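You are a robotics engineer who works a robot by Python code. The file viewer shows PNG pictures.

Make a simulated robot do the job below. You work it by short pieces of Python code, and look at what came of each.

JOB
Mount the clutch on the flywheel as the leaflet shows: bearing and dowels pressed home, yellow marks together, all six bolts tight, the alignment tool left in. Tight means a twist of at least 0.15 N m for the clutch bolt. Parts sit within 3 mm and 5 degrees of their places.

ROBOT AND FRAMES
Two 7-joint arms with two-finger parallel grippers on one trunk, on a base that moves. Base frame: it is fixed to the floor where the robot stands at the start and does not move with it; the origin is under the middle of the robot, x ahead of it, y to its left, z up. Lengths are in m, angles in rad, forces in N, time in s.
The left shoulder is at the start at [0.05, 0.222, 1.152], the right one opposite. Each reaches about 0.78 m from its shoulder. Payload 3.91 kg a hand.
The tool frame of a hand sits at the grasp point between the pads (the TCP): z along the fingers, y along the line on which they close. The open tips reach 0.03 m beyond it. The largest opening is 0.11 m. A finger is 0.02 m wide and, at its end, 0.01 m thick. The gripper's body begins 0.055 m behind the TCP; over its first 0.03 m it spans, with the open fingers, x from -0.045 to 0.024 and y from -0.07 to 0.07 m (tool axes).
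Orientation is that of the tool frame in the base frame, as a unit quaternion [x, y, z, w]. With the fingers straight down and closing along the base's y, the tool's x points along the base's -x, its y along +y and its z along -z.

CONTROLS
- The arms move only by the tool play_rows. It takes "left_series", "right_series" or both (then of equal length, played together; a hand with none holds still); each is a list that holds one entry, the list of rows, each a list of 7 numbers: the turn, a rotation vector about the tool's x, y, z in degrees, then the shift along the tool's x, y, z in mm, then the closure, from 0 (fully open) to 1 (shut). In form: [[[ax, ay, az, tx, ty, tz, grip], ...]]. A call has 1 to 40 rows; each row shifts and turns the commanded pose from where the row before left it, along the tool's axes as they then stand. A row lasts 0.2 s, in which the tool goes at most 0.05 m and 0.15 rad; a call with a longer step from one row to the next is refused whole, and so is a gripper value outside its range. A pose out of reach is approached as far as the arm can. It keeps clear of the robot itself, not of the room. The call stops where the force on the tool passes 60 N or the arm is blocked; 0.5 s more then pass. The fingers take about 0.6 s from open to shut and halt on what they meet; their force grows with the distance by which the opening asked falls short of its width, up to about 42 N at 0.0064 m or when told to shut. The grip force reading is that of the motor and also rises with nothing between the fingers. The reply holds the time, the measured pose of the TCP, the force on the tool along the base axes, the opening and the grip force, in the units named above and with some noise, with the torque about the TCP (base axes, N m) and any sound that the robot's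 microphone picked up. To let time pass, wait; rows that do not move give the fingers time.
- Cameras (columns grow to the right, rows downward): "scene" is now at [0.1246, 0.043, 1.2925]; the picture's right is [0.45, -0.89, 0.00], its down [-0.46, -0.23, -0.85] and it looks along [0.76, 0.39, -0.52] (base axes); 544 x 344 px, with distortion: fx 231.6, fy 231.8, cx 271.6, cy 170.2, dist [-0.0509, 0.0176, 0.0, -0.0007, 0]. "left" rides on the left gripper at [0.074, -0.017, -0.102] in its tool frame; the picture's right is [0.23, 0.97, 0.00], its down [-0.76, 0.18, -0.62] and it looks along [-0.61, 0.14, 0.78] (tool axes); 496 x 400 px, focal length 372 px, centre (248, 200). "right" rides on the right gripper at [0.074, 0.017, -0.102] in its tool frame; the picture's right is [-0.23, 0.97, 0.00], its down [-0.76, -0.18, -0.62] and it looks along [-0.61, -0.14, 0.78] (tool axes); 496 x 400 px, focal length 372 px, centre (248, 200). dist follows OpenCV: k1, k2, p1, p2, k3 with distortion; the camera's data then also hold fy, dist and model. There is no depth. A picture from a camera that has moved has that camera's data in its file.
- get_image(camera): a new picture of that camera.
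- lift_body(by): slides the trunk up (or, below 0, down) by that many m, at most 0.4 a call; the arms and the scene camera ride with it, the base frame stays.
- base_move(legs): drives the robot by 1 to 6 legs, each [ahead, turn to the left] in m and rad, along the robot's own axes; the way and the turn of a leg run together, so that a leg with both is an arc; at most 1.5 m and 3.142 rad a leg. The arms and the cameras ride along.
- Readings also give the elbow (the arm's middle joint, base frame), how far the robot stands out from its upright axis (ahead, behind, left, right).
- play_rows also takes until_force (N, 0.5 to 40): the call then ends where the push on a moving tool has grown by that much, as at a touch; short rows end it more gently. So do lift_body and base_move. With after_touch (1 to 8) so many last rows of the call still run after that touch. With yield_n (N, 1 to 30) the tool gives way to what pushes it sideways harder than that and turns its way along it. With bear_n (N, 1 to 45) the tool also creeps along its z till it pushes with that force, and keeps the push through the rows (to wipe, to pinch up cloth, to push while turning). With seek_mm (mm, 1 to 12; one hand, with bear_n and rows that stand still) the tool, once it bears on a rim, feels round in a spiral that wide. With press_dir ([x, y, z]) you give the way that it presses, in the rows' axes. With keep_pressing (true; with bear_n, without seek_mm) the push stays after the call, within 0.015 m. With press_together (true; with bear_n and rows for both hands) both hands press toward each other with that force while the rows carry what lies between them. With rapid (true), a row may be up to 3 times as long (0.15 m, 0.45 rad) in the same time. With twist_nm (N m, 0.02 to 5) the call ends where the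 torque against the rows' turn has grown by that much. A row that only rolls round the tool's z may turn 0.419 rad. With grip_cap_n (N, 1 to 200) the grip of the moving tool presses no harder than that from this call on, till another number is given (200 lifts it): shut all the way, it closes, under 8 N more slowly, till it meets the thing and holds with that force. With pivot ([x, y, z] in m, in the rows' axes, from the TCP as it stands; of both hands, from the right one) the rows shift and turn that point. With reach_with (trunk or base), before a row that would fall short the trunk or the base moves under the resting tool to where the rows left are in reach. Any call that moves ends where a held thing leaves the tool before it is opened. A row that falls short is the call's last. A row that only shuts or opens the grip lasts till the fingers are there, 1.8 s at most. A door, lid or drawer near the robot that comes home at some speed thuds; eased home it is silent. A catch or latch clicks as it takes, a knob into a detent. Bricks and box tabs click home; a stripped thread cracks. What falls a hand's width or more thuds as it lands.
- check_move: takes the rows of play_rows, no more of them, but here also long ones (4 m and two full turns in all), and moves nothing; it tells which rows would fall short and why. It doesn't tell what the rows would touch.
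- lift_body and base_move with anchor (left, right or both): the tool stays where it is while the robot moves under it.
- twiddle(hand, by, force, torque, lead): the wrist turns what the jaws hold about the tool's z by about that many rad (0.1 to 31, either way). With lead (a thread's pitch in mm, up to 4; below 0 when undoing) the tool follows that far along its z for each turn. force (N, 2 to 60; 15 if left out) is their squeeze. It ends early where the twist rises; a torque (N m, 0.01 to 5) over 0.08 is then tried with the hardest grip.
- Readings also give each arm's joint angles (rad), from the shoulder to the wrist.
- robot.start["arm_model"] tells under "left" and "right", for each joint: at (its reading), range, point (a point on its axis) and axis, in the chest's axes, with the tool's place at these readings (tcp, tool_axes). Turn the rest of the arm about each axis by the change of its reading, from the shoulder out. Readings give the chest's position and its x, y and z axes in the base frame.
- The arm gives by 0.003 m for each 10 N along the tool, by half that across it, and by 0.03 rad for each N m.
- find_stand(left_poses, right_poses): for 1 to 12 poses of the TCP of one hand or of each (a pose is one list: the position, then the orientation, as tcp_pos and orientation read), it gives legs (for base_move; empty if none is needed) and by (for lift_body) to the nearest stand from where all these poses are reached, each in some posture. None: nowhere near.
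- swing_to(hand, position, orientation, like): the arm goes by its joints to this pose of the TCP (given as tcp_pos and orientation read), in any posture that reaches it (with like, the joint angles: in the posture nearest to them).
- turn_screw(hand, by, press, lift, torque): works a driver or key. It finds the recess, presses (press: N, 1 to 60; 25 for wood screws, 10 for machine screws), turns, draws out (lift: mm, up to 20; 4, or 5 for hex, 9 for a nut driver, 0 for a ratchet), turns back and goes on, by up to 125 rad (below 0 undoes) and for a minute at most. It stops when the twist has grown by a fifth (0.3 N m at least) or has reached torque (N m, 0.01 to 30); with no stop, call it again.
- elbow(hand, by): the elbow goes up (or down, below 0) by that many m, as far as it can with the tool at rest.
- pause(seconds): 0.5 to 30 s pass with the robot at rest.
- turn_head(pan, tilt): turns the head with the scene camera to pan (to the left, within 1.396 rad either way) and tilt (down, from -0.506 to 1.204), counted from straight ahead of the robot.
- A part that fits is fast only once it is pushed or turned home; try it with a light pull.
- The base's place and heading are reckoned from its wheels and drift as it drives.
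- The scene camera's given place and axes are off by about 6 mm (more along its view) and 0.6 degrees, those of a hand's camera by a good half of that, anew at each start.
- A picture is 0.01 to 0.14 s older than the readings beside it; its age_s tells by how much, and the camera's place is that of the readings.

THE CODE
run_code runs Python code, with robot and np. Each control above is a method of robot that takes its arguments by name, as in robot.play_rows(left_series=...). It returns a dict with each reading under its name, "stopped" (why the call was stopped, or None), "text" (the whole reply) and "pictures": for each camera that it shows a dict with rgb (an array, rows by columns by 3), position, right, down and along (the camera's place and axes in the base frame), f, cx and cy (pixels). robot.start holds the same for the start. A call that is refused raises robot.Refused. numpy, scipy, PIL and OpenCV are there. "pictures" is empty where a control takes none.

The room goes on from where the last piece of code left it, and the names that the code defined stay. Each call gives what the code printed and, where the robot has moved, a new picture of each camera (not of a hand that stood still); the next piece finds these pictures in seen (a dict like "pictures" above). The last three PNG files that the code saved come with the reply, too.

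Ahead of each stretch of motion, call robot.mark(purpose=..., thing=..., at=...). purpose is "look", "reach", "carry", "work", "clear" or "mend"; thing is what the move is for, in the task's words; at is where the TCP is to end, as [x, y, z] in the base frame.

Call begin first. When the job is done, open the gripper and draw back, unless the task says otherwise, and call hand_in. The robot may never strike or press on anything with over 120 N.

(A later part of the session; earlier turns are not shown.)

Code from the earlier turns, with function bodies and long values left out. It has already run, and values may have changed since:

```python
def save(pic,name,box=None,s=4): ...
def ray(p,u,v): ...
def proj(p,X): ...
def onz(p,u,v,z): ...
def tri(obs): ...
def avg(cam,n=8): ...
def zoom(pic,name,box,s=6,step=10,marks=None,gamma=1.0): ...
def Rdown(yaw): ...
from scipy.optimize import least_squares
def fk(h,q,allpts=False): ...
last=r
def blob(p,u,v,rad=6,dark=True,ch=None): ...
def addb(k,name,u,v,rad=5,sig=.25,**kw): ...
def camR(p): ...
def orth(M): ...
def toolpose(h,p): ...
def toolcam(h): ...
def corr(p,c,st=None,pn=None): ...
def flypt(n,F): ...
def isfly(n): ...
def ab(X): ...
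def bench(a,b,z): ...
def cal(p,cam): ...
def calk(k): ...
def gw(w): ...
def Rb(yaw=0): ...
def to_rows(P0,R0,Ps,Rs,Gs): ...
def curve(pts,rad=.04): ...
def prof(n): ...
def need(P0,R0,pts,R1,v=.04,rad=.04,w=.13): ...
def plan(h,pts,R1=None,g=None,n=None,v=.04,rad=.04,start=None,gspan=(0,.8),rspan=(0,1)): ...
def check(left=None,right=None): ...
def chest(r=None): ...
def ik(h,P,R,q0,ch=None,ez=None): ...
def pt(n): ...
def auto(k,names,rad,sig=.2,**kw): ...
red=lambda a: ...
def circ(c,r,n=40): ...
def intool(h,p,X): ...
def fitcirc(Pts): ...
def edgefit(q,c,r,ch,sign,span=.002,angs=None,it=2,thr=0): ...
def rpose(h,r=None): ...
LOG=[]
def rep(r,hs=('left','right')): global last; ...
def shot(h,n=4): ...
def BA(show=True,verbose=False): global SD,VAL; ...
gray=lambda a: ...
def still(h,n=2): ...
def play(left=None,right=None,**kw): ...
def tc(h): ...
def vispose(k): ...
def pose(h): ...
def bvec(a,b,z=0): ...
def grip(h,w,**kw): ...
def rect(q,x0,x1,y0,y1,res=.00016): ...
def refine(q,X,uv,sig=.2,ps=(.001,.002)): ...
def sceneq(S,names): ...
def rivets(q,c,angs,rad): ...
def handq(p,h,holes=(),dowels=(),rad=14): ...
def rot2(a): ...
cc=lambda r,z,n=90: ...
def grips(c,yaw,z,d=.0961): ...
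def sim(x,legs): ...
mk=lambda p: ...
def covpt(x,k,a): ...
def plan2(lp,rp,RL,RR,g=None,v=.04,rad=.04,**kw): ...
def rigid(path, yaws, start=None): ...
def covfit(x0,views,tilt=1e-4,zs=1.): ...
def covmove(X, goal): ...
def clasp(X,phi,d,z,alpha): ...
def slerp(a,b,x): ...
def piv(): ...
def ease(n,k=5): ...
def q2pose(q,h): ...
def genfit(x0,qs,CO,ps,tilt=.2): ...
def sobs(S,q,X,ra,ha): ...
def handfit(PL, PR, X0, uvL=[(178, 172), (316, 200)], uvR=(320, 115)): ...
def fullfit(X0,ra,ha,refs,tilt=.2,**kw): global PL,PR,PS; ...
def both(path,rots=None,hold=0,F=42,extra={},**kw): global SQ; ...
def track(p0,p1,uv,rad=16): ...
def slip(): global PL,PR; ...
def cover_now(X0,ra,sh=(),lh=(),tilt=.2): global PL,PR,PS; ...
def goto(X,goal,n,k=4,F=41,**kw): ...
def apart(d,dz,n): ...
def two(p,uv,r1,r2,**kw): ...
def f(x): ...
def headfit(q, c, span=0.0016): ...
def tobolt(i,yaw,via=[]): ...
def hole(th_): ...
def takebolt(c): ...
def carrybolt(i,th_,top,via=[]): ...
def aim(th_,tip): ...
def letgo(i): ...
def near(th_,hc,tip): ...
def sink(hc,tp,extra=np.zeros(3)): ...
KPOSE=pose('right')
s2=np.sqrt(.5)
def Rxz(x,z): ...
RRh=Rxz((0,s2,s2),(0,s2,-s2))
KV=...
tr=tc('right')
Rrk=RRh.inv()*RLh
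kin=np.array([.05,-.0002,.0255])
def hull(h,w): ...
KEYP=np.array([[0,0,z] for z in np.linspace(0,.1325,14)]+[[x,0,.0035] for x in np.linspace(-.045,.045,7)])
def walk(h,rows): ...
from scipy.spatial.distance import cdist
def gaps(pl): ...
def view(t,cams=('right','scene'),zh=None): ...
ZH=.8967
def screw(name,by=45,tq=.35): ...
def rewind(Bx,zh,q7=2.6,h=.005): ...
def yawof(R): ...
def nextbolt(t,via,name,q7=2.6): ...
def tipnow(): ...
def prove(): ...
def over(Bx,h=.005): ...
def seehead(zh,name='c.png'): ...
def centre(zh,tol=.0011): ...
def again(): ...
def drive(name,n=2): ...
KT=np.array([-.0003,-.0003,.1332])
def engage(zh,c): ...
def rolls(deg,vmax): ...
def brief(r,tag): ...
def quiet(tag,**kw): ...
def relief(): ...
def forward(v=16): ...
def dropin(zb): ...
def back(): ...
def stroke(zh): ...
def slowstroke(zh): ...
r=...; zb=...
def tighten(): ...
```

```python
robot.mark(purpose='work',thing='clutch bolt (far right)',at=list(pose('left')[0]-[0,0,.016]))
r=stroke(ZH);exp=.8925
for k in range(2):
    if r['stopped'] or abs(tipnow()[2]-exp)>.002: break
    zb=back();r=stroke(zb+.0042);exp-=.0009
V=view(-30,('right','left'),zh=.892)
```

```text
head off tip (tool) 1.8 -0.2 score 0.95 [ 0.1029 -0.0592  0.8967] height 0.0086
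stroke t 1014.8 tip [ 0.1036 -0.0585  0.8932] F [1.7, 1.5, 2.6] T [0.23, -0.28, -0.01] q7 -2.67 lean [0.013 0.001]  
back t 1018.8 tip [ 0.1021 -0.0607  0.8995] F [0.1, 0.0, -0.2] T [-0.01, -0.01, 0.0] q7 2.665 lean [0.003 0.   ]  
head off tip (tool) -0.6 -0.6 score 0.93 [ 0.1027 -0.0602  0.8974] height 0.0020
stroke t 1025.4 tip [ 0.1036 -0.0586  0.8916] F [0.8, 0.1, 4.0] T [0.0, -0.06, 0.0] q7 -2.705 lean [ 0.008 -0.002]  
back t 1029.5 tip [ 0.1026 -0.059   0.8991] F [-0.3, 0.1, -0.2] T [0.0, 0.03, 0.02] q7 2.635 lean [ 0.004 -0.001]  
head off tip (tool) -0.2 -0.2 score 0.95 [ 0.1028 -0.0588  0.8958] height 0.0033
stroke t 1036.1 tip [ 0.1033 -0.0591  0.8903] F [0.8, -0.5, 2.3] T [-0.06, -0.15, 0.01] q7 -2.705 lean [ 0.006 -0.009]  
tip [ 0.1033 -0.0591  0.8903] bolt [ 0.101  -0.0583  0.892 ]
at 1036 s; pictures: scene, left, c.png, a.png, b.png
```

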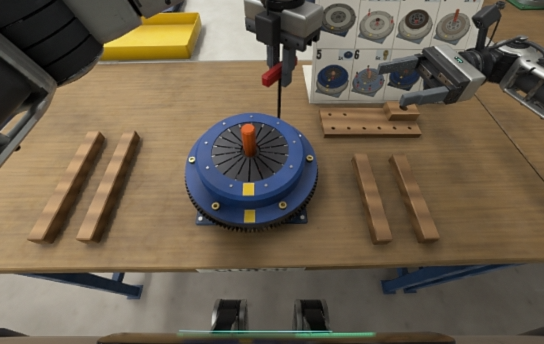

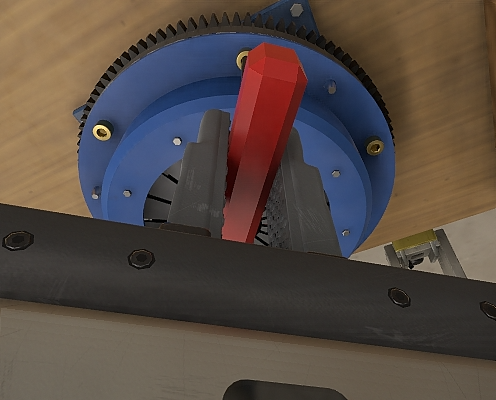

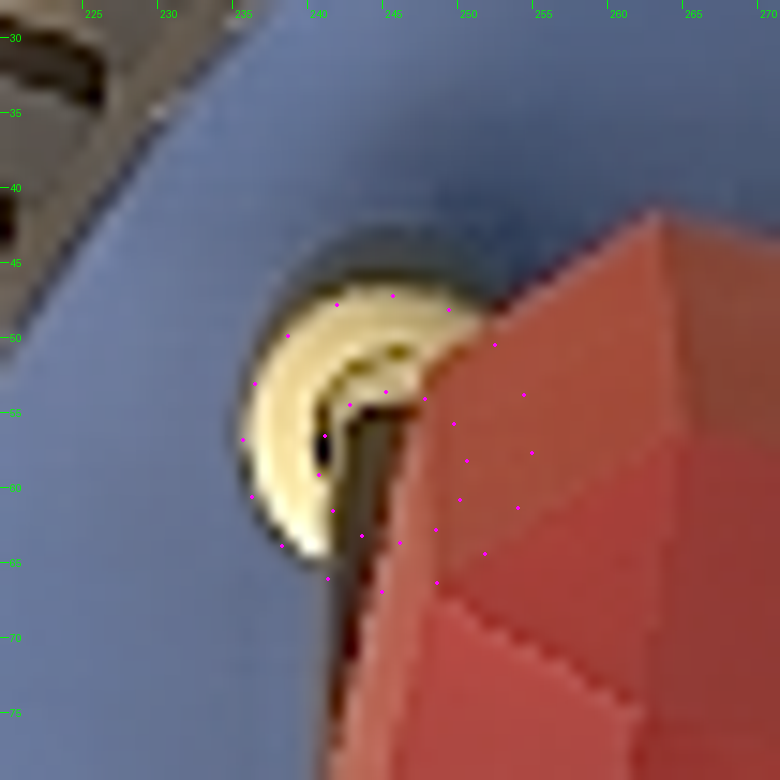

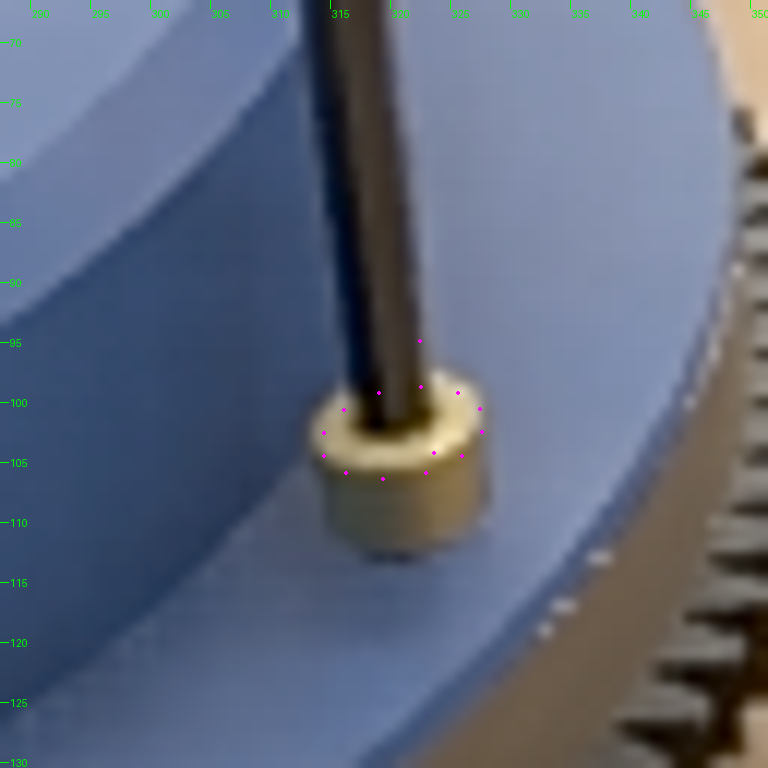

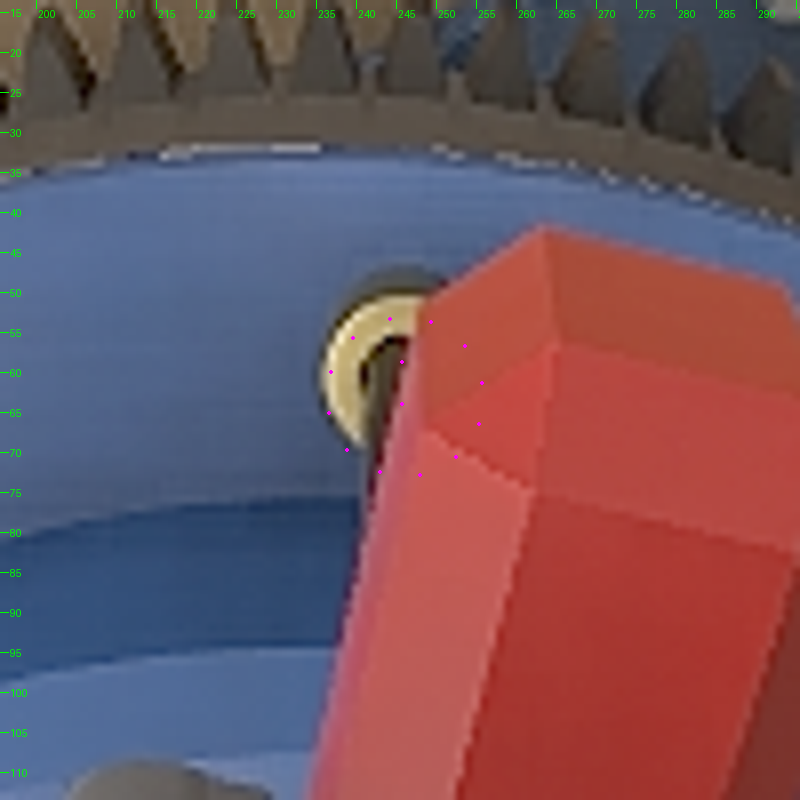

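```python
for k in range(3):
    zb=back();r=slowstroke(zb+.004)
    if r['stopped'] or tipnow()[2]>zb+.0015: break
V=view(-30,('right','left'),zh=.892)
```

```text
back t 1040.2 tip [ 0.1021 -0.0588  0.8987] F [0.0, -0.4, -0.5] T [0.06, 0.0, 0.03] q7 2.648 lean [0.003 0.001]  
head off tip (tool) -0.4 -0.2 score 0.93 [ 0.1023 -0.0584  0.8943] height 0.0044
slow t 1048.6 tip [ 0.1029 -0.0592  0.8894] F [2.0, 0.6, 5.3] T [0.05, -0.17, 0.0] q7 -2.712 lean [ 0.005 -0.004]  
back t 1052.5 tip [ 0.1029 -0.0584  0.8969] F [-0.2, -0.6, -0.6] T [-0.02, 0.04, 0.01] q7 2.634 lean [0.003 0.001]  
head off tip (tool) 0.8 -0.2 score 0.95 [ 0.1031 -0.0592  0.8934] height 0.0035
slow t 1061.1 tip [ 0.1035 -0.0586  0.8894] F [0.4, -0.7, 0.0] T [0.01, 0.0, 0.01] q7 -2.532 lean [0.012 0.002] stopped in row 40 (left hand): the torque grew by the amount asked; the commanded pose is now the measured one 
tip [ 0.1035 -0.0586  0.8894] bolt [ 0.101  -0.0583  0.892 ]
at 1061 s; pictures: scene, left, c.png, a.png, b.png
```

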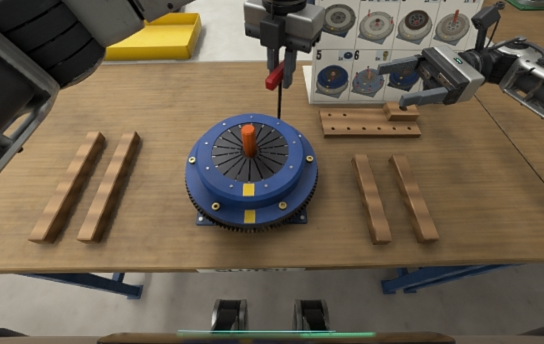

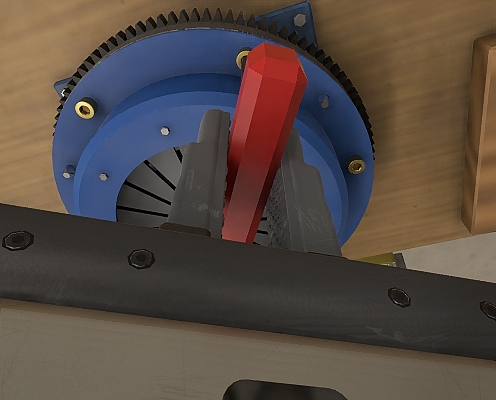

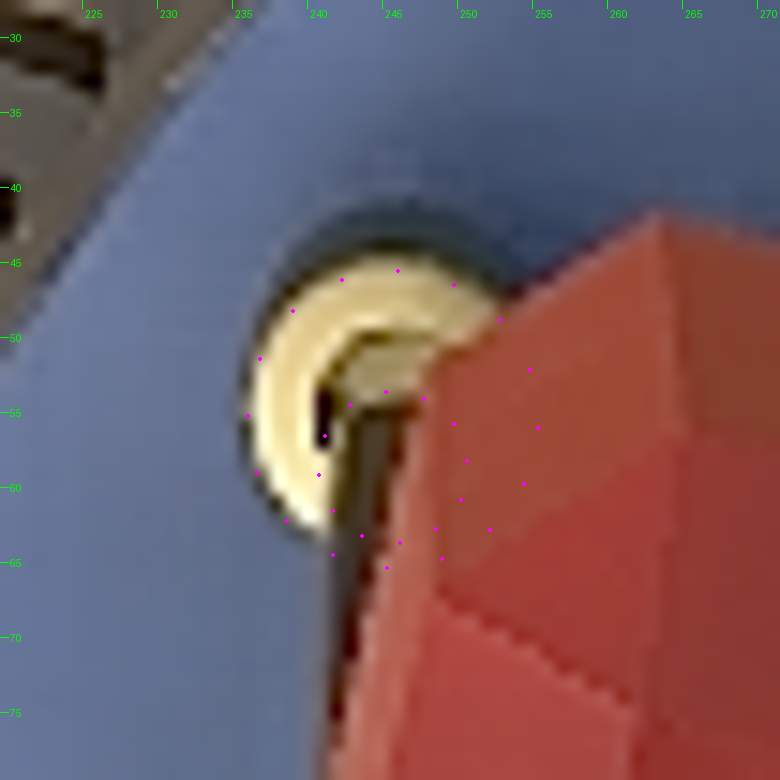

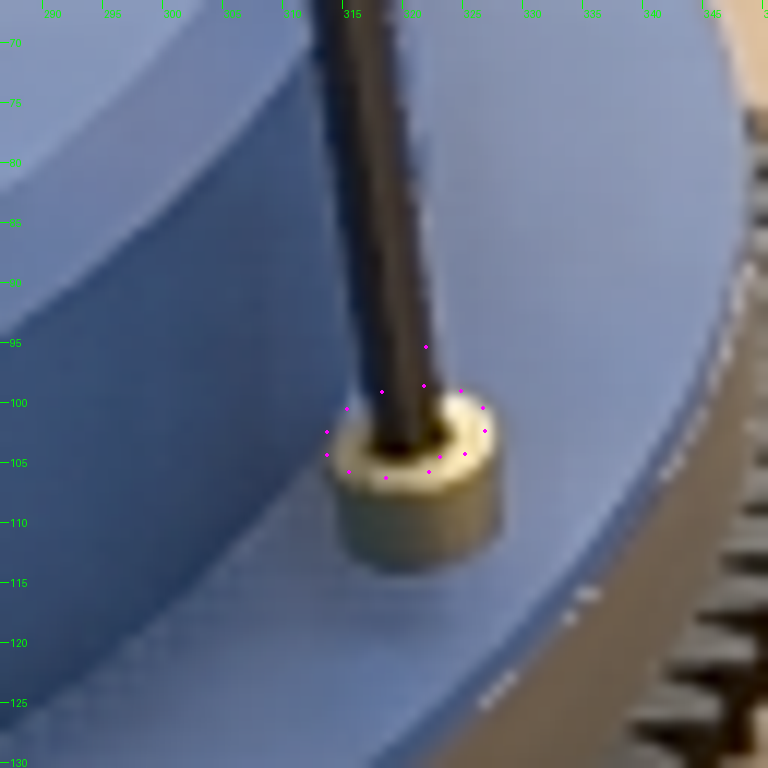

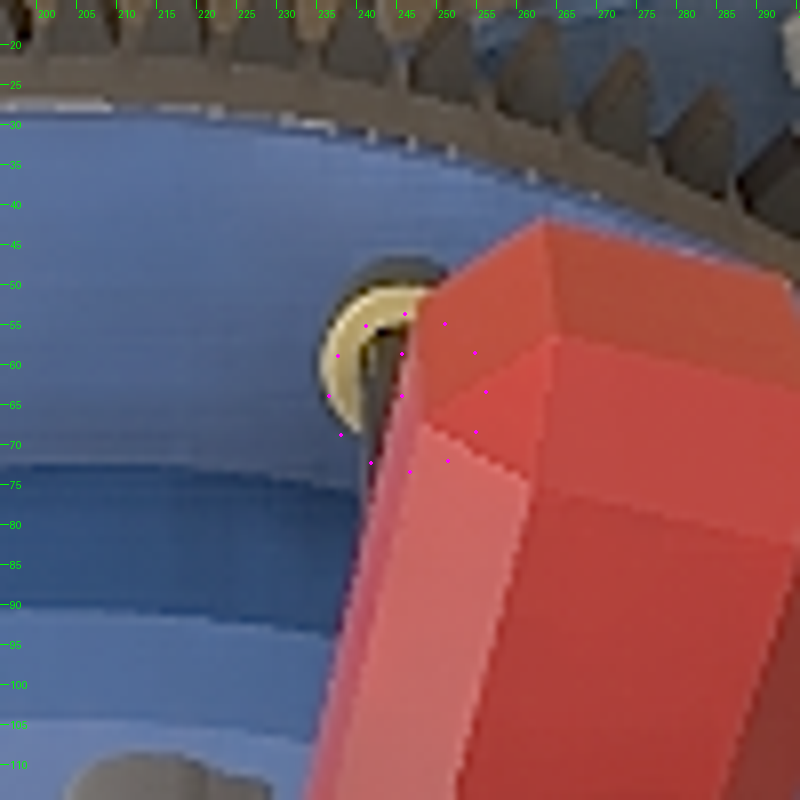

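```python
r=quiet('tight',left=[[0,0,1.2,0,0,.03,1]]*17,twist_nm=.36)
p=shot('right',6);zoom(p,'a.png',(100,0,370,210),4,step=50,gamma=.7)
p2=shot('left',4);save(p2,'b.png',s=2)
s=shot('scene',6);zoom(s,'c.png',(170,95,335,245),6,step=50,gamma=.8)
print([ (l['clock'],[x for x in l['text'].split('\n') if any(w in x for w in('sound','heard','crack','thud','click'))]) for l in LOG if any(w in l['text'] for w in('sound','heard','crack','thud','click'))])
```

```text
tight t 1064.6 tip [ 0.103  -0.0586  0.8881] F [-0.1, 0.1, 0.6] T [-0.03, 0.03, 0.06] q7 -2.737 lean [ 0.007 -0.005] stopped in row 12 (left hand): the torque grew by the amount asked; the commanded pose is now the measured one 
[(32.5, ['heard: snap']), (50.0, ['heard: snap']), (66.6, ['heard: snap'])]
at 1065 s; pictures: scene, left, a.png, b.png, c.png
```

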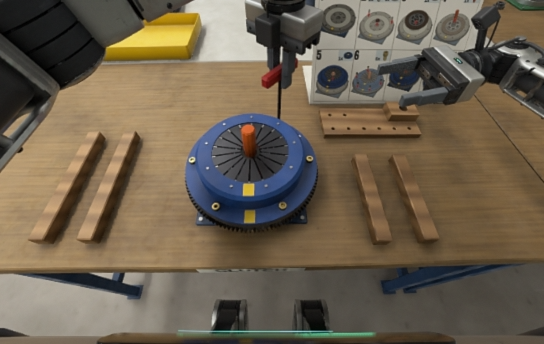

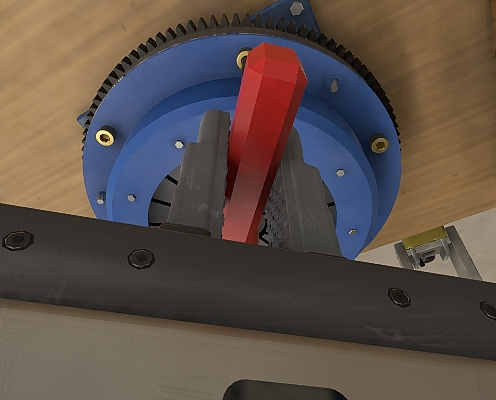

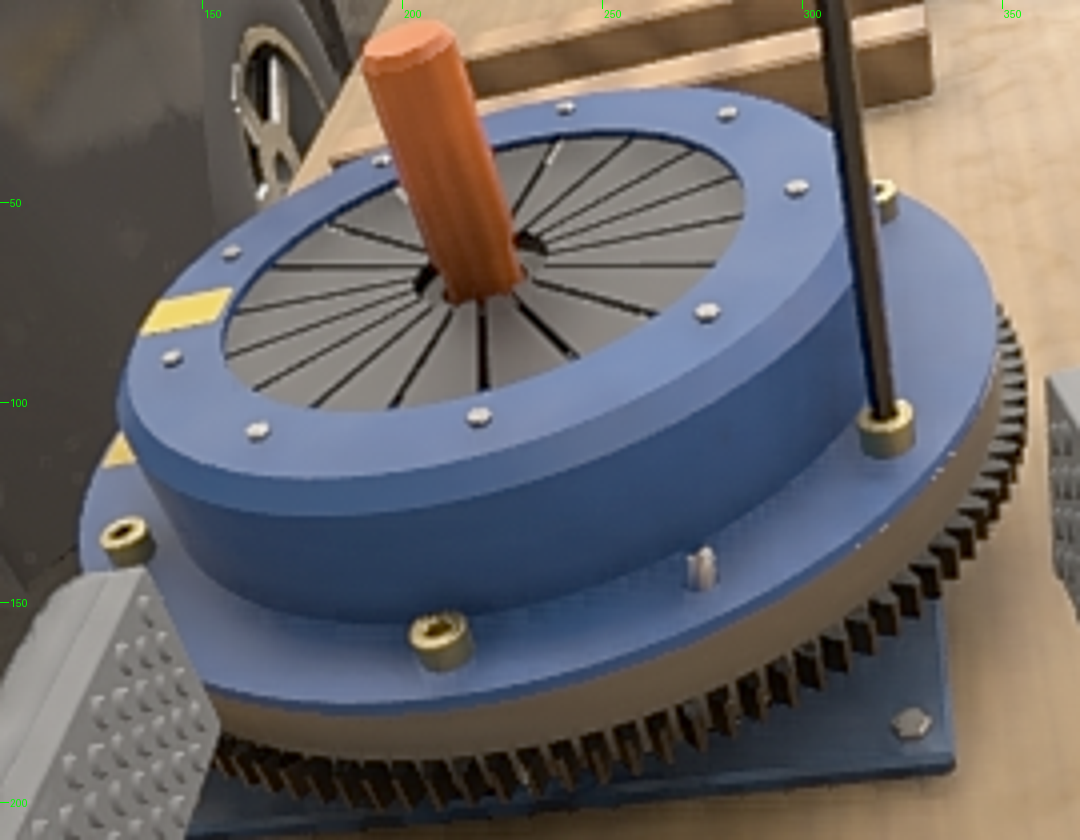

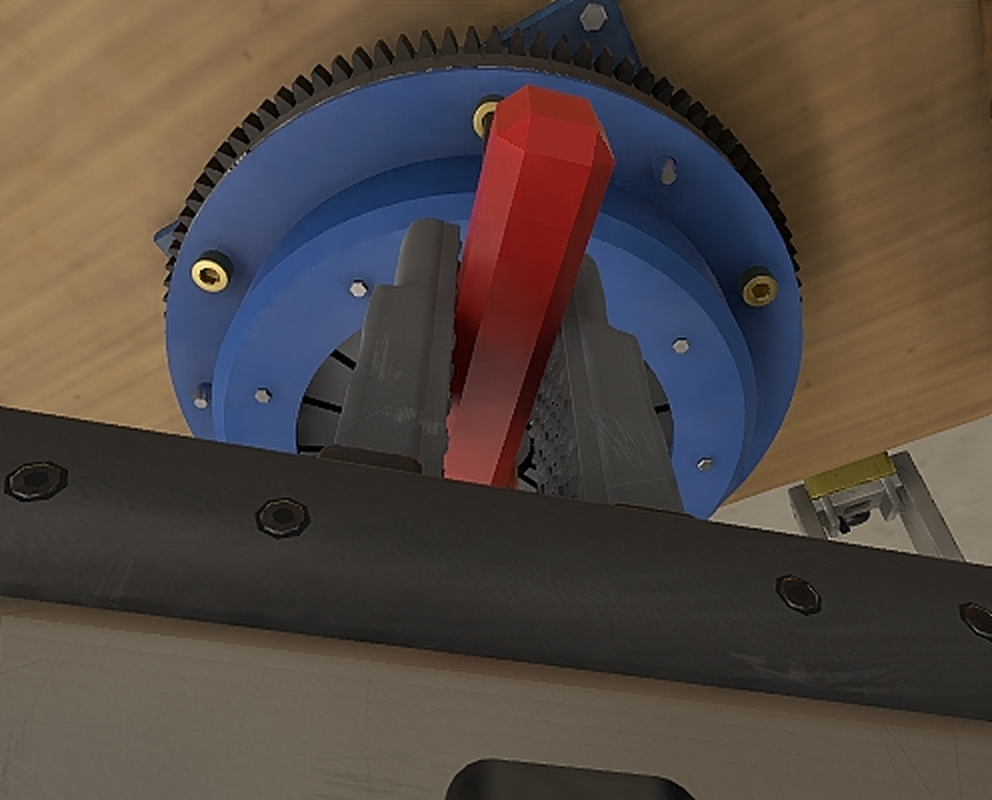

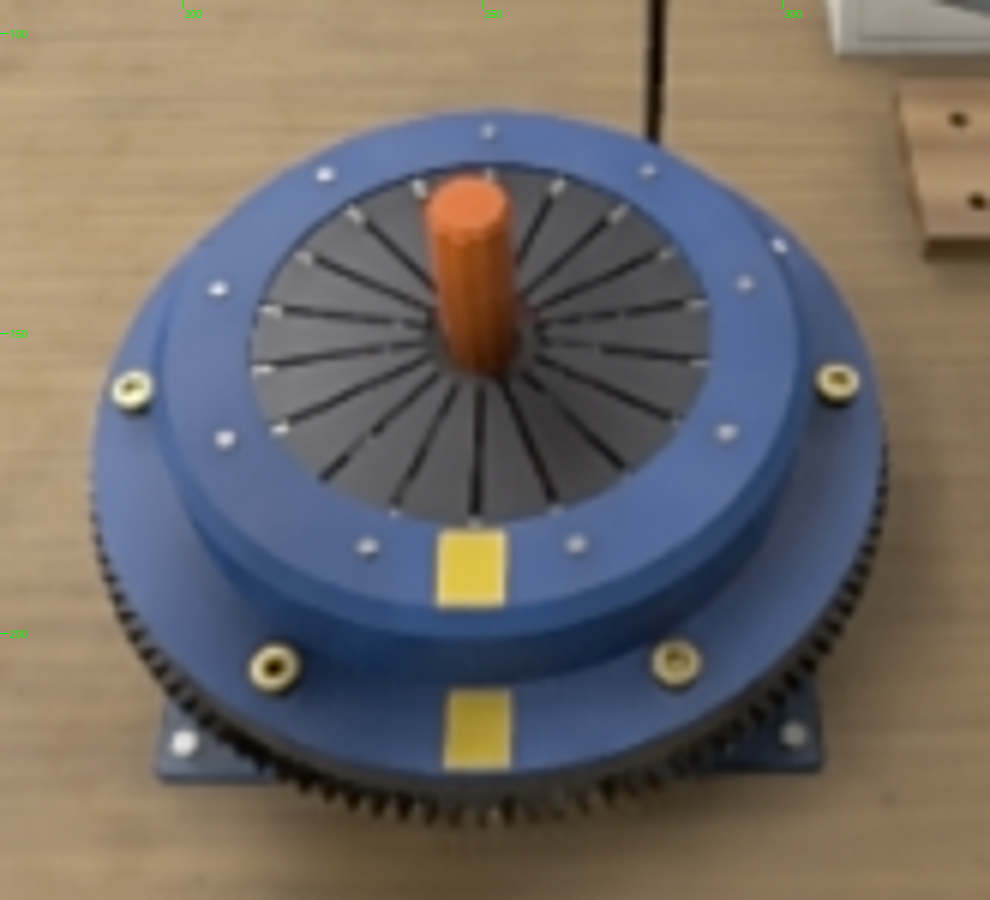

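```python
RLh2=Rxz((1,0,0),(0,-s2,-s2));HC2=bench(.075,-.10,1.075);PL2=HC2-RLh2.apply([0,0,.0035]);PR2=HC2-RRh.apply(kin)
P,R=pose('left');pre=[[0,0,-2.5,0,0,0,1],[0,0,0,0,0,-3,1],[0,0,0,0,0,-5,1]];P1,R1,_=walk('left',pre)[-1]
pl=dict(left=pre+plan('left',[np.r_[P[:2],1.075],PL2],RLh2,n=15,rad=.03,start=(P1,R1),rspan=(.25,1)),right=still('right',6)+plan('right',[PR2+RRh.apply([0,0,-.045])],RRh,n=12,g=gw(.032)))
gaps(pl);txt=robot.check_move(left_series=[pl['left']],right_series=[pl['right']])['text'];print(txt)
W=np.array([ab(P_+R_.apply(KT)) for P_,R_,w in walk('left',pl['left'])]);print(np.c_[np.hypot(W[:,0],W[:,1]),W[:,2]].round(3).tolist(),max(np.linalg.norm(np.radians(w[:3])) for w in pl['left']))
assert txt.startswith('every') and np.hypot(W[:,0],W[:,1]).min()>.114
robot.mark(purpose='carry',thing='hex key (hand-over to the right hand)',at=list(PL2))
play(**pl)
pr=shot('right');Pl,Rl=pose('left');Pr,Rr=pose('right');qr=cal(pr,'right')
zoom(pr,'a.png',(60,0,400,280),3,step=20,gamma=.7,marks=proj(qr,Pl+Rl.apply(np.r_[KEYP[:14],KV+[0,0,.0035]])));print(Rr.inv().apply(Pl+Rl.apply([0,0,.0035])-Pr))
```

```text
[141, 142, 144, 145, 147, 150, 151, 151, 141, 126, 110, 93, 75, 59, 42, 29, 21, 18]
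every row is in reach
[[0.119, 0.888], [0.118, 0.891], [0.118, 0.896], [0.118, 0.898], [0.118, 0.901], [0.118, 0.907], [0.118, 0.914], [0.12, 0.921], [0.124, 0.929], [0.13, 0.938], [0.138, 0.945], [0.148, 0.952], [0.16, 0.958], [0.172, 0.964], [0.185, 0.971], [0.196, 0.977], [0.203, 0.981], [0.206, 0.983]] 0.11124004722605473
clock: 1068.6 | left joints allow a turn about the tool's z of: [0.873, -5.061] | right joints allow a turn about the tool's z of: [4.363, -2.269]
   left ab [ 0.0758 -0.0969  1.079 ] cam-d [ 0.1 -0.7  0.2] z [ 0.186 -0.685] [ 0.185 -0.685] yaw -166.0 F [-0.6, -0.8, -1.0] T [-0.01, 0.02, -0.01] w 0.0173 g 41.7 q [1.299, 0.33, -1.004, 1.571, 1.611, -1.309, -1.986]
   right ab [ 0.0752 -0.1862  1.0901] cam-d [-1.5 -0.7  0.7] z [-0.179  0.681] [-0.18   0.679] yaw -85.1 F [0.3, -0.4, -0.1] T [0.0, 0.0, 0.0] w 0.0319 g 0.1 q [1.531, 0.909, -1.292, 1.63, -0.988, 1.304, -0.88]
   meas-cmd [0.8 0.7 1.5] [-3.5 -0.7  3.5]
   meas-cmd [ 0.2 -0.5 -0.2] [-5.4 -2.3 -6.5]
[0.0521 0.0003 0.0708]
at 1069 s; pictures: scene, right, left, a.png
```

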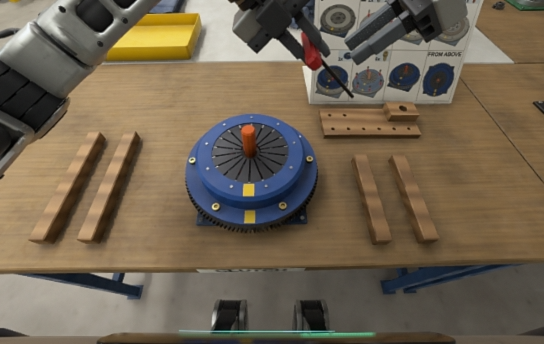

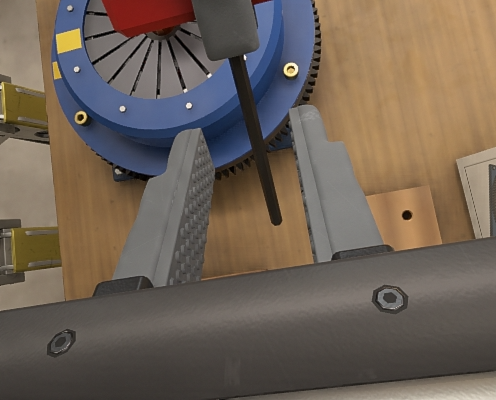

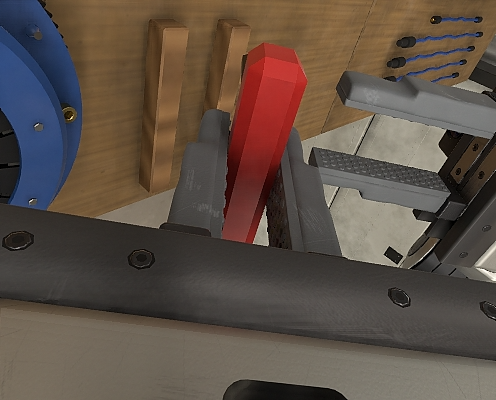

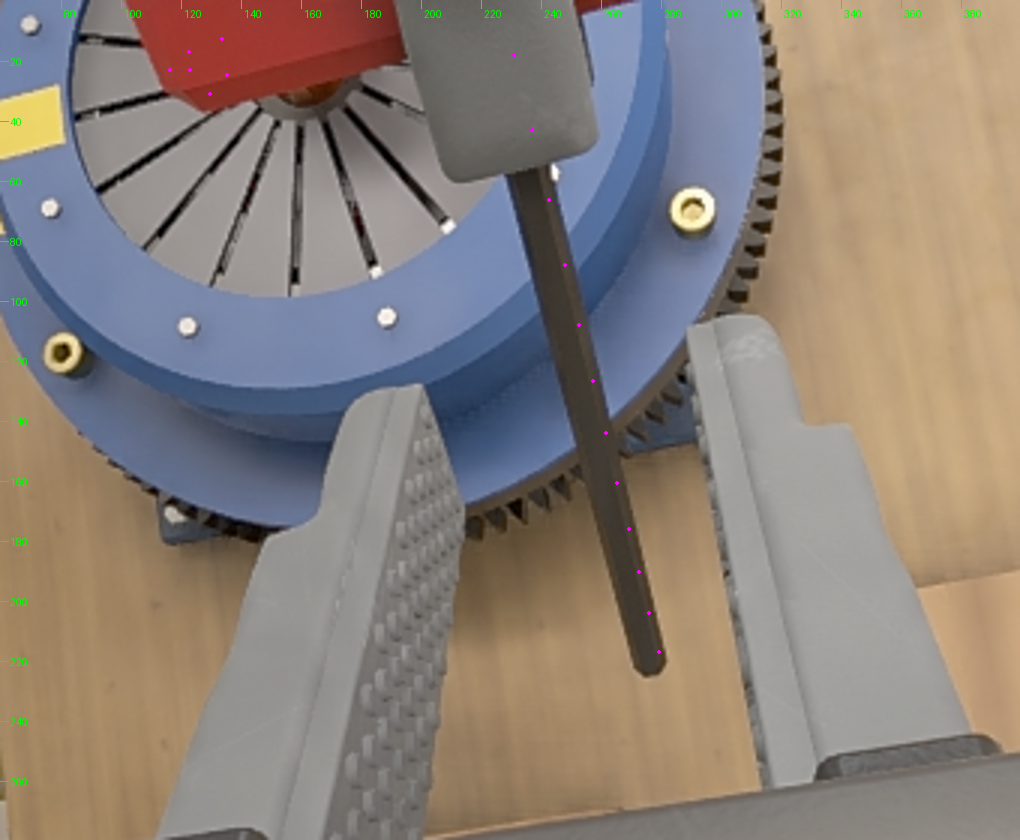

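```python
M3=np.array([[.041,-.005,.011],[.045,-.005,.007],[0,0,.129]]);U3=np.array([(128.3,36.5),(114.3,28.5),(276.2,221)])
s_=least_squares(lambda x:(proj(tr,x+Rrk.apply(M3))-U3).ravel(),[.05,0,.07]);print(s_.x,s_.fun.round(1));k=s_.x
assert np.linalg.norm(k-[.0521,.0003,.0708])<.005
T=Pr+Rr.apply(k-[.0505,0,.0245])
robot.mark(purpose='reach',thing='hex key shaft',at=list(T))
play(right=plan('right',[T],None,v=.014))
pr=shot('right');zoom(pr,'a.png',(30,0,400,280),3,step=20,gamma=.7,marks=proj(tr,np.array([.0505,0,.0245])+Rrk.apply(np.r_[KEYP[:14],KV])));pL=shot('left');save(pL,'b.png',s=2)
```

```text
[ 0.0501 -0.0011  0.0702] [-0.5  0.   0.2  0.2  0.5 -0.4]
clock: 1070.0 | right joints allow a turn about the tool's z of: [4.538, -2.269]
   right ab [ 0.0758 -0.1533  1.0564] cam-d [-0.9 -0.4 -0.1] z [-0.18   0.681] [-0.182  0.681] yaw -85.1 F [0.7, 0.3, -0.7] T [-0.04, -0.01, -0.03] w 0.0319 g 0.0 q [1.473, 0.855, -1.323, 1.667, -1.052, 1.199, -0.848]
   meas-cmd [ 2.   0.4 -1.4] [-4.7 -1.  -5.3]
at 1070 s; pictures: scene, right, a.png, b.png
```

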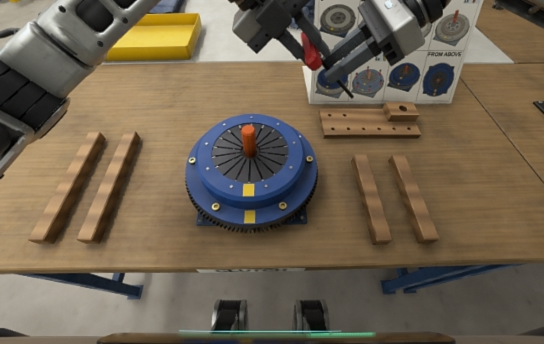

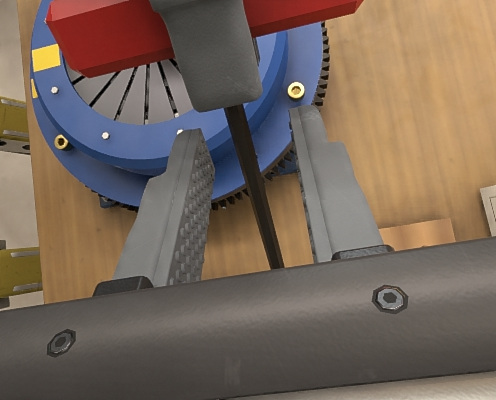

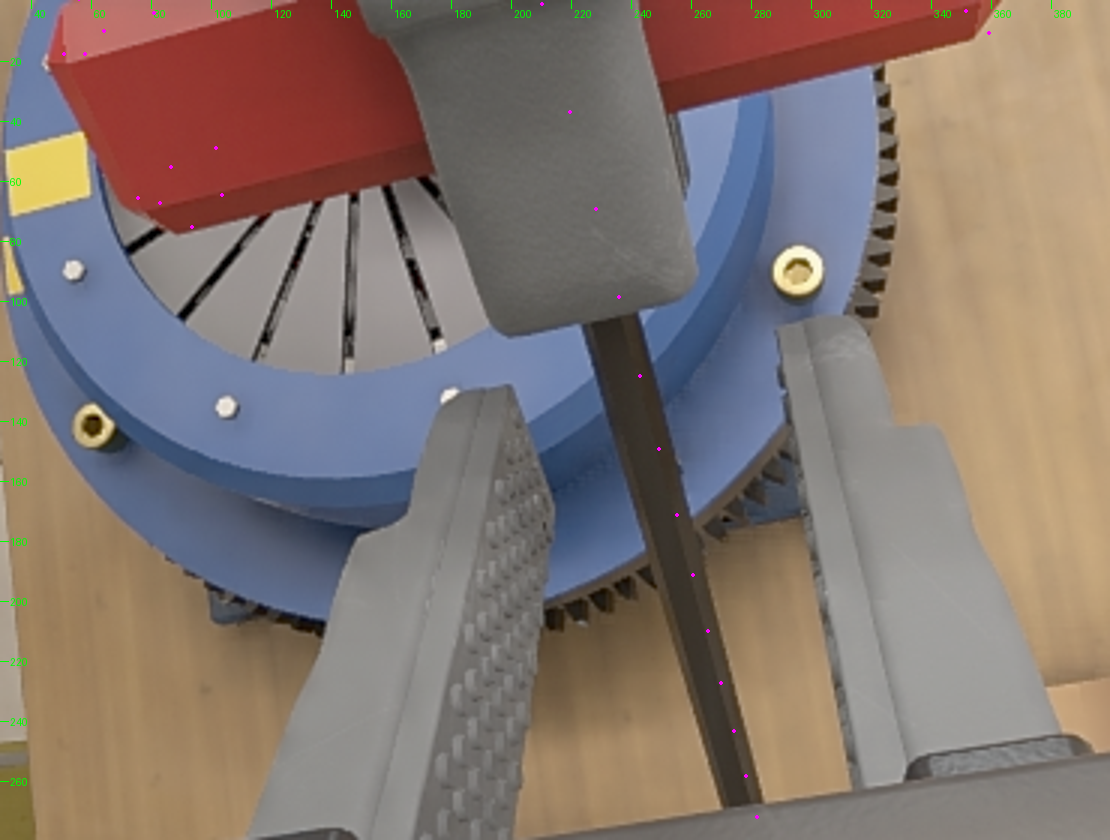

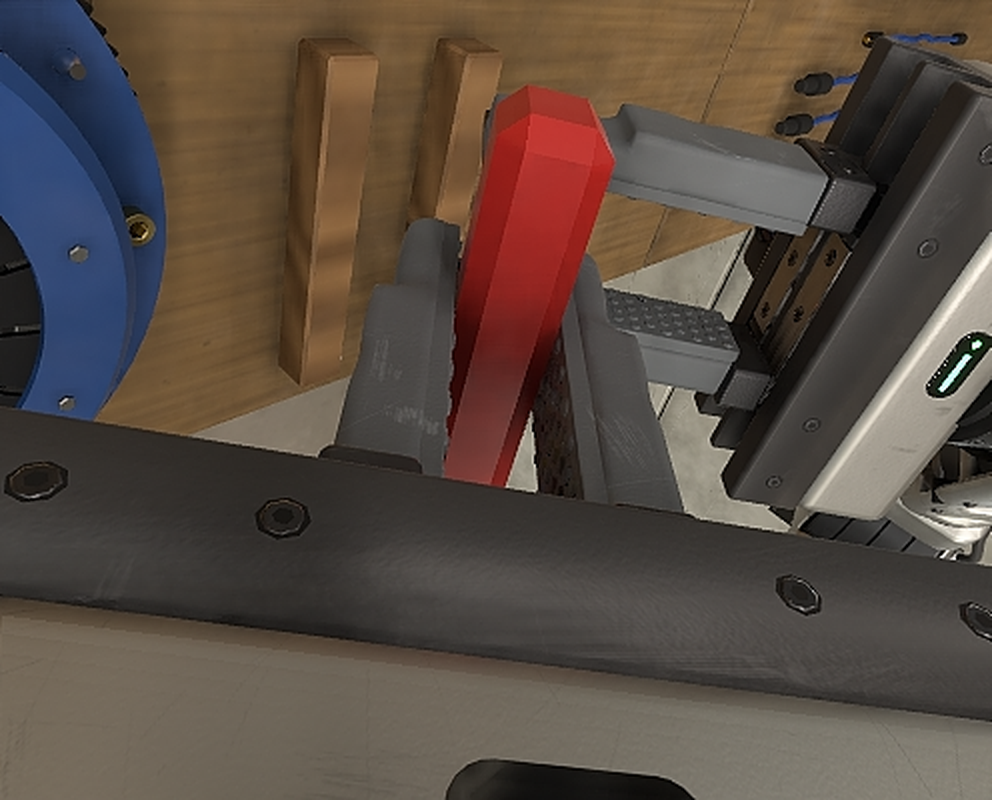

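```python
r=grip('right',0);assert .004<r['right_gripper_width']<.008
robot.mark(purpose='clear',thing='hex key handle',at=list(bench(-.03,.27,1.1)))
r=grip('left',.045)
pr=shot('right');zoom(pr,'a.png',(30,0,400,280),3,step=20,gamma=.7,marks=proj(tr,np.array([.0505,0,.0245])+Rrk.apply(np.r_[KEYP[:14],KV])))
```

```text
clock: 1070.6 | right_mean force: [-0.74, -0.39, 0.1] | right joints allow a turn about the tool's z of: [4.538, -2.269]
   right ab [ 0.0746 -0.1528  1.0563] cam-d [-0.2  0.2  0.8] z [-0.185  0.68 ] [-0.184  0.681] yaw -84.8 F [-2.6, -0.4, -0.5] T [-0.02, -0.03, 0.1] w 0.0057 g 42.3 q [1.473, 0.855, -1.323, 1.667, -1.051, 1.201, -0.85]
   meas-cmd [ 0.8  0.8 -1.6] [-4.8  0.1 -0.3]
clock: 1071.2 | left_mean force: [0.85, -0.05, -0.34] | left joints allow a turn about the tool's z of: [0.873, -5.061]
   left ab [ 0.0751 -0.099   1.0784] cam-d [ 0.3 -0.1 -0.4] z [ 0.187 -0.683] [ 0.188 -0.684] yaw -166.0 F [0.6, 0.6, 0.4] T [0.0, -0.01, -0.02] w 0.0451 g 0.0 q [1.3, 0.33, -1.004, 1.573, 1.607, -1.309, -1.983]
   meas-cmd [ 0.1 -1.5  0.9] [-1.9 -1.   5.4]
at 1071 s; pictures: scene, right, left, a.png
```

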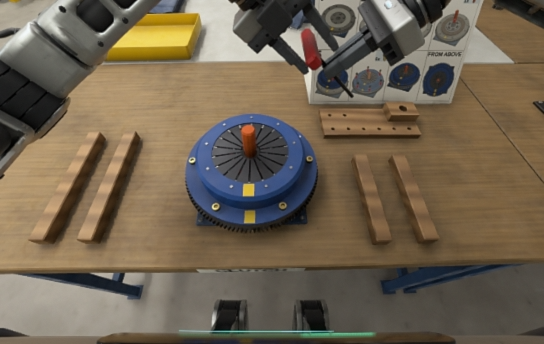

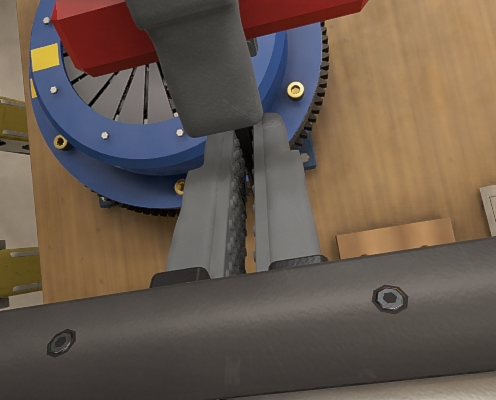

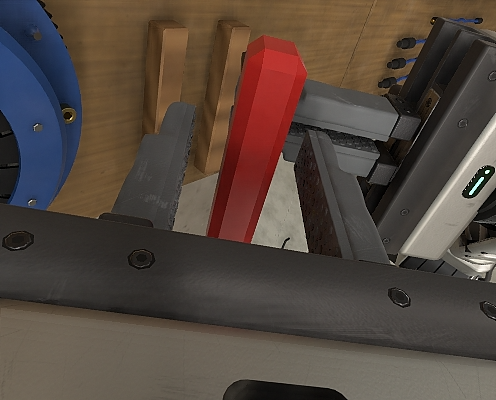

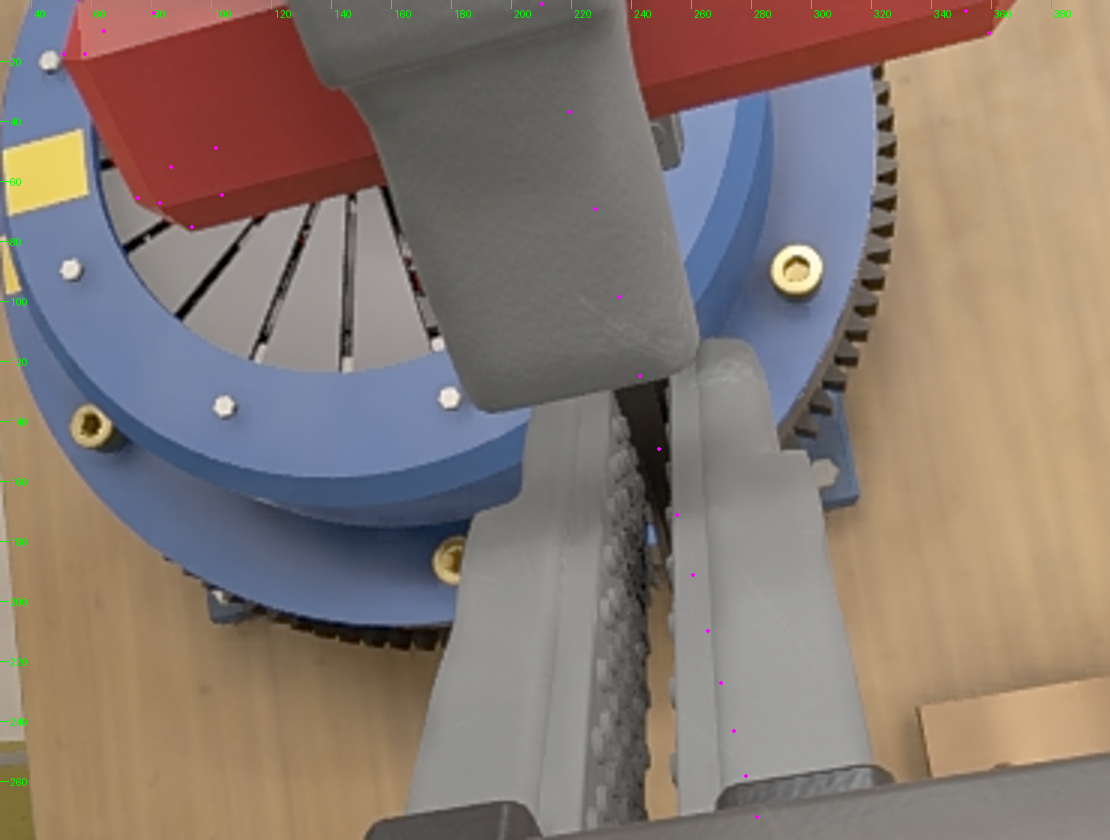

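```python
Pl,Rl=pose('left');Pr,Rr=pose('right');KP,KRo=KPOSE
L=plan('left',[Pl+Rl.apply([0,0,-.075]),bench(-.03,.30,1.11)],Rb(-150),n=20,rad=.03,g=0,gspan=(.25,.8),rspan=(.2,1))
Rw=still('right',5)+plan('right',[Pr+bvec(0,-.1,0),KP+bvec(-.004,.003,.11),KP+[0,0,.012]],KRo,n=23,rad=.05,rspan=(.03,.88))
pl=dict(left=L+[[0,0,0,0,0,0,0]]*8,right=Rw)
txt=robot.check_move(left_series=[pl['left']],right_series=[pl['right']])['text'];print(txt)
KK=np.array([.0505,0,.0245])+Rrk.apply(np.r_[KEYP,KV])
g_=[int(1000*cdist(a[0]+a[1].apply(hull('left',a[2])),b[0]+b[1].apply(np.r_[hull('right',.006),KK])).min()) for a,b in zip(walk('left',pl['left']),walk('right',pl['right']))];print(g_)
print([round(float((b[0]+b[1].apply(KK))[:,2].min()),3) for b in walk('right',pl['right'])])
assert txt.startswith('every') and min(g_)>=g_[0]-2
robot.mark(purpose='carry',thing='hex key back to its place',at=list(KP))
play(**pl)
pr=shot('right');save(pr,'a.png',s=1.5)
```

```text
every row is in reach
[18, 20, 27, 42, 54, 69, 92, 125, 165, 208, 253, 299, 346, 393, 442, 494, 548, 599, 635, 662, 685, 707, 722, 729, 734, 737, 739, 740]
[0.98, 0.98, 0.98, 0.98, 0.98, 0.98, 0.98, 0.982, 0.983, 0.983, 0.982, 0.979, 0.975, 0.971, 0.967, 0.963, 0.96, 0.956, 0.952, 0.949, 0.945, 0.938, 0.921, 0.898, 0.873, 0.851, 0.837, 0.832]
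clock: 1077.2 | left joints allow a turn about the tool's z of: [1.047, -4.887] | right joints allow a turn about the tool's z of: [3.142, -2.618]
   left ab [-0.0282  0.3016  1.1101] cam-d [-0.2  1.  -0.7] z [ 0.003 -0.002] [ 0.003 -0.002] yaw -150.3 F [-0.4, -0.3, -0.1] T [0.01, 0.01, 0.05] w 0.109 g 0.1 q [1.677, 1.279, -1.18, 1.96, 1.803, -2.007, -1.866]
   right ab [ 0.1176 -0.5678  0.8676] cam-d [-0.8  0.1  0.3] z [0.001 0.002] [0.001 0.002] yaw 180.0 F [0.2, 0.4, -0.5] T [-0.01, 0.0, -0.01] w 0.0057 g 41.8 q [1.382, 0.894, -1.614, 0.675, -1.494, 1.358, -0.243]
   meas-cmd [1.8 1.6 0.1] [-2.3 -3.1 -4.9]
   meas-cmd [-0.6 -1.7  1.2] [-0.2 -0.7 -6.9]
at 1077 s; pictures: scene, right, left, a.png
```

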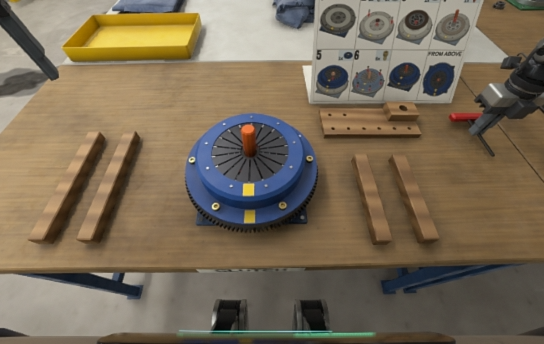

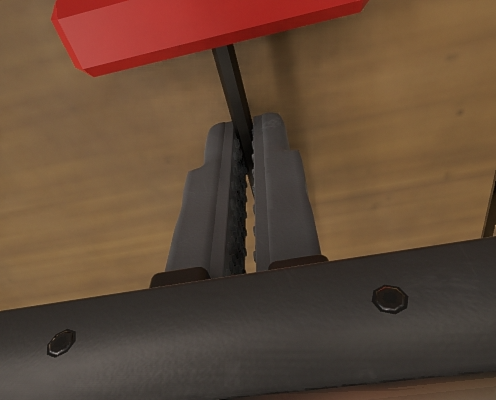

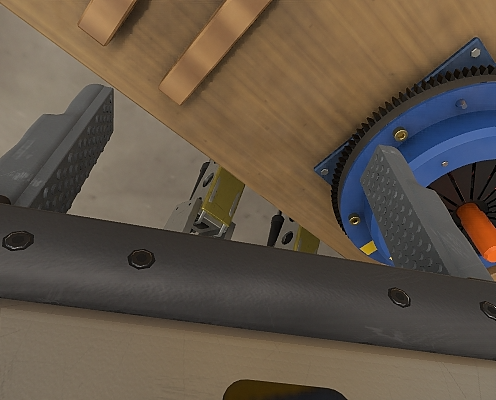

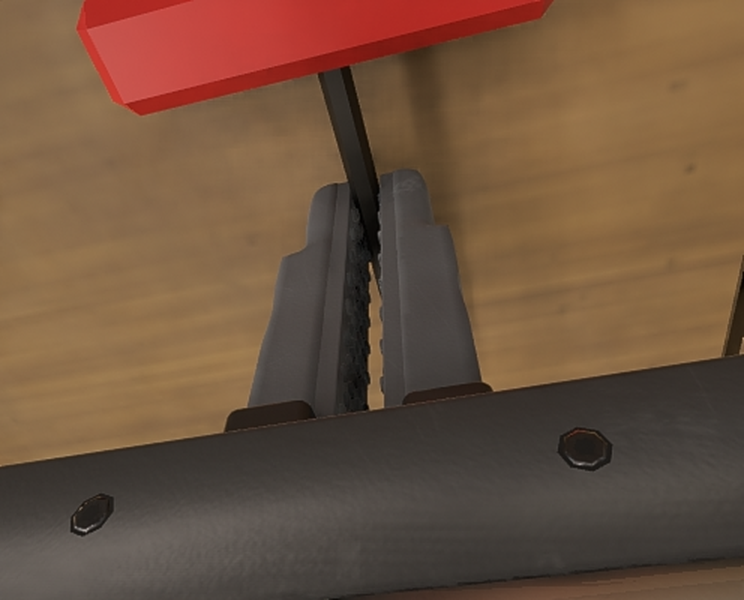

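```python
r=play(right=[[0,0,0,0,0,d,1] for d in(3,4,3,2,1,1,1,1,.7)],until_force=2.5)
P,R=pose('right');assert P[2]<.8555
T=bench(-.05,-.40,1.09)
robot.mark(purpose='clear',thing='hex key',at=list(T))
grip('right',.03);pr=shot('right');save(pr,'a.png',s=1.5)
rows=plan('right',[P+bvec(-.004,.003,.09),T],Rb(-165),g=0,gspan=(.2,.8),rad=.05,rspan=(.2,1));check(right=rows);play(right=rows)
s=shot('scene',8);save(s,'b.png',s=2.5);qs2=cal(s,'scene')
zoom(s,'c.png',(435,105,505,170),10,step=5,gamma=.8,marks=proj(qs2,[bench(.168,-.5675,.83),bench(.039,-.5675,.83)]))
```

```text
clock: 1079.4 | right joints allow a turn about the tool's z of: [3.142, -2.618] | stopped in row 8 (right hand): the force on the tool changed by as much as was asked; the commanded pose now lies on the row's line, as far along as the tool got
   right ab [ 0.118  -0.5672  0.8518] cam-d [ 0.2 -0.1  1. ] z [0.002 0.   ] [ 0.001 -0.   ] yaw 180.0 F [1.1, -1.2, 0.8] T [-0.03, -0.04, -0.04] w 0.0057 g 41.9 q [1.349, 0.871, -1.611, 0.639, -1.485, 1.33, -0.258]
clock: 1079.9 | right_mean force: [0.14, -0.3, 0.04] | right joints allow a turn about the tool's z of: [3.142, -2.618]
   right ab [ 0.118  -0.5671  0.8518] cam-d [ 0.1 -0.1  1. ] z [0.002 0.   ] [ 0.001 -0.   ] yaw 180.0 F [-0.3, 0.6, 0.8] T [-0.03, 0.0, 0.0] w 0.0298 g 0.0 q [1.349, 0.871, -1.611, 0.639, -1.487, 1.33, -0.258]
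   meas-cmd [-0.   0.1  0. ] [-0.  0.  0.]
every row is in reach
clock: 1082.7 | right joints allow a turn about the tool's z of: [2.618, -3.316]
   right ab [-0.0524 -0.4     1.0923] cam-d [-0.2 -0.4  0.4] z [-0.002  0.001] [-0.001  0.001] yaw -164.7 F [0.7, 0.6, 0.6] T [-0.02, 0.0, 0.0] w 0.1097 g 0.0 q [1.815, 1.374, -1.391, 1.997, -1.342, 1.929, 0.384]
   meas-cmd [-2.4  0.   2.3] [1.4 1.9 6. ]
at 1083 s; pictures: scene, right, a.png, b.png, c.png
```

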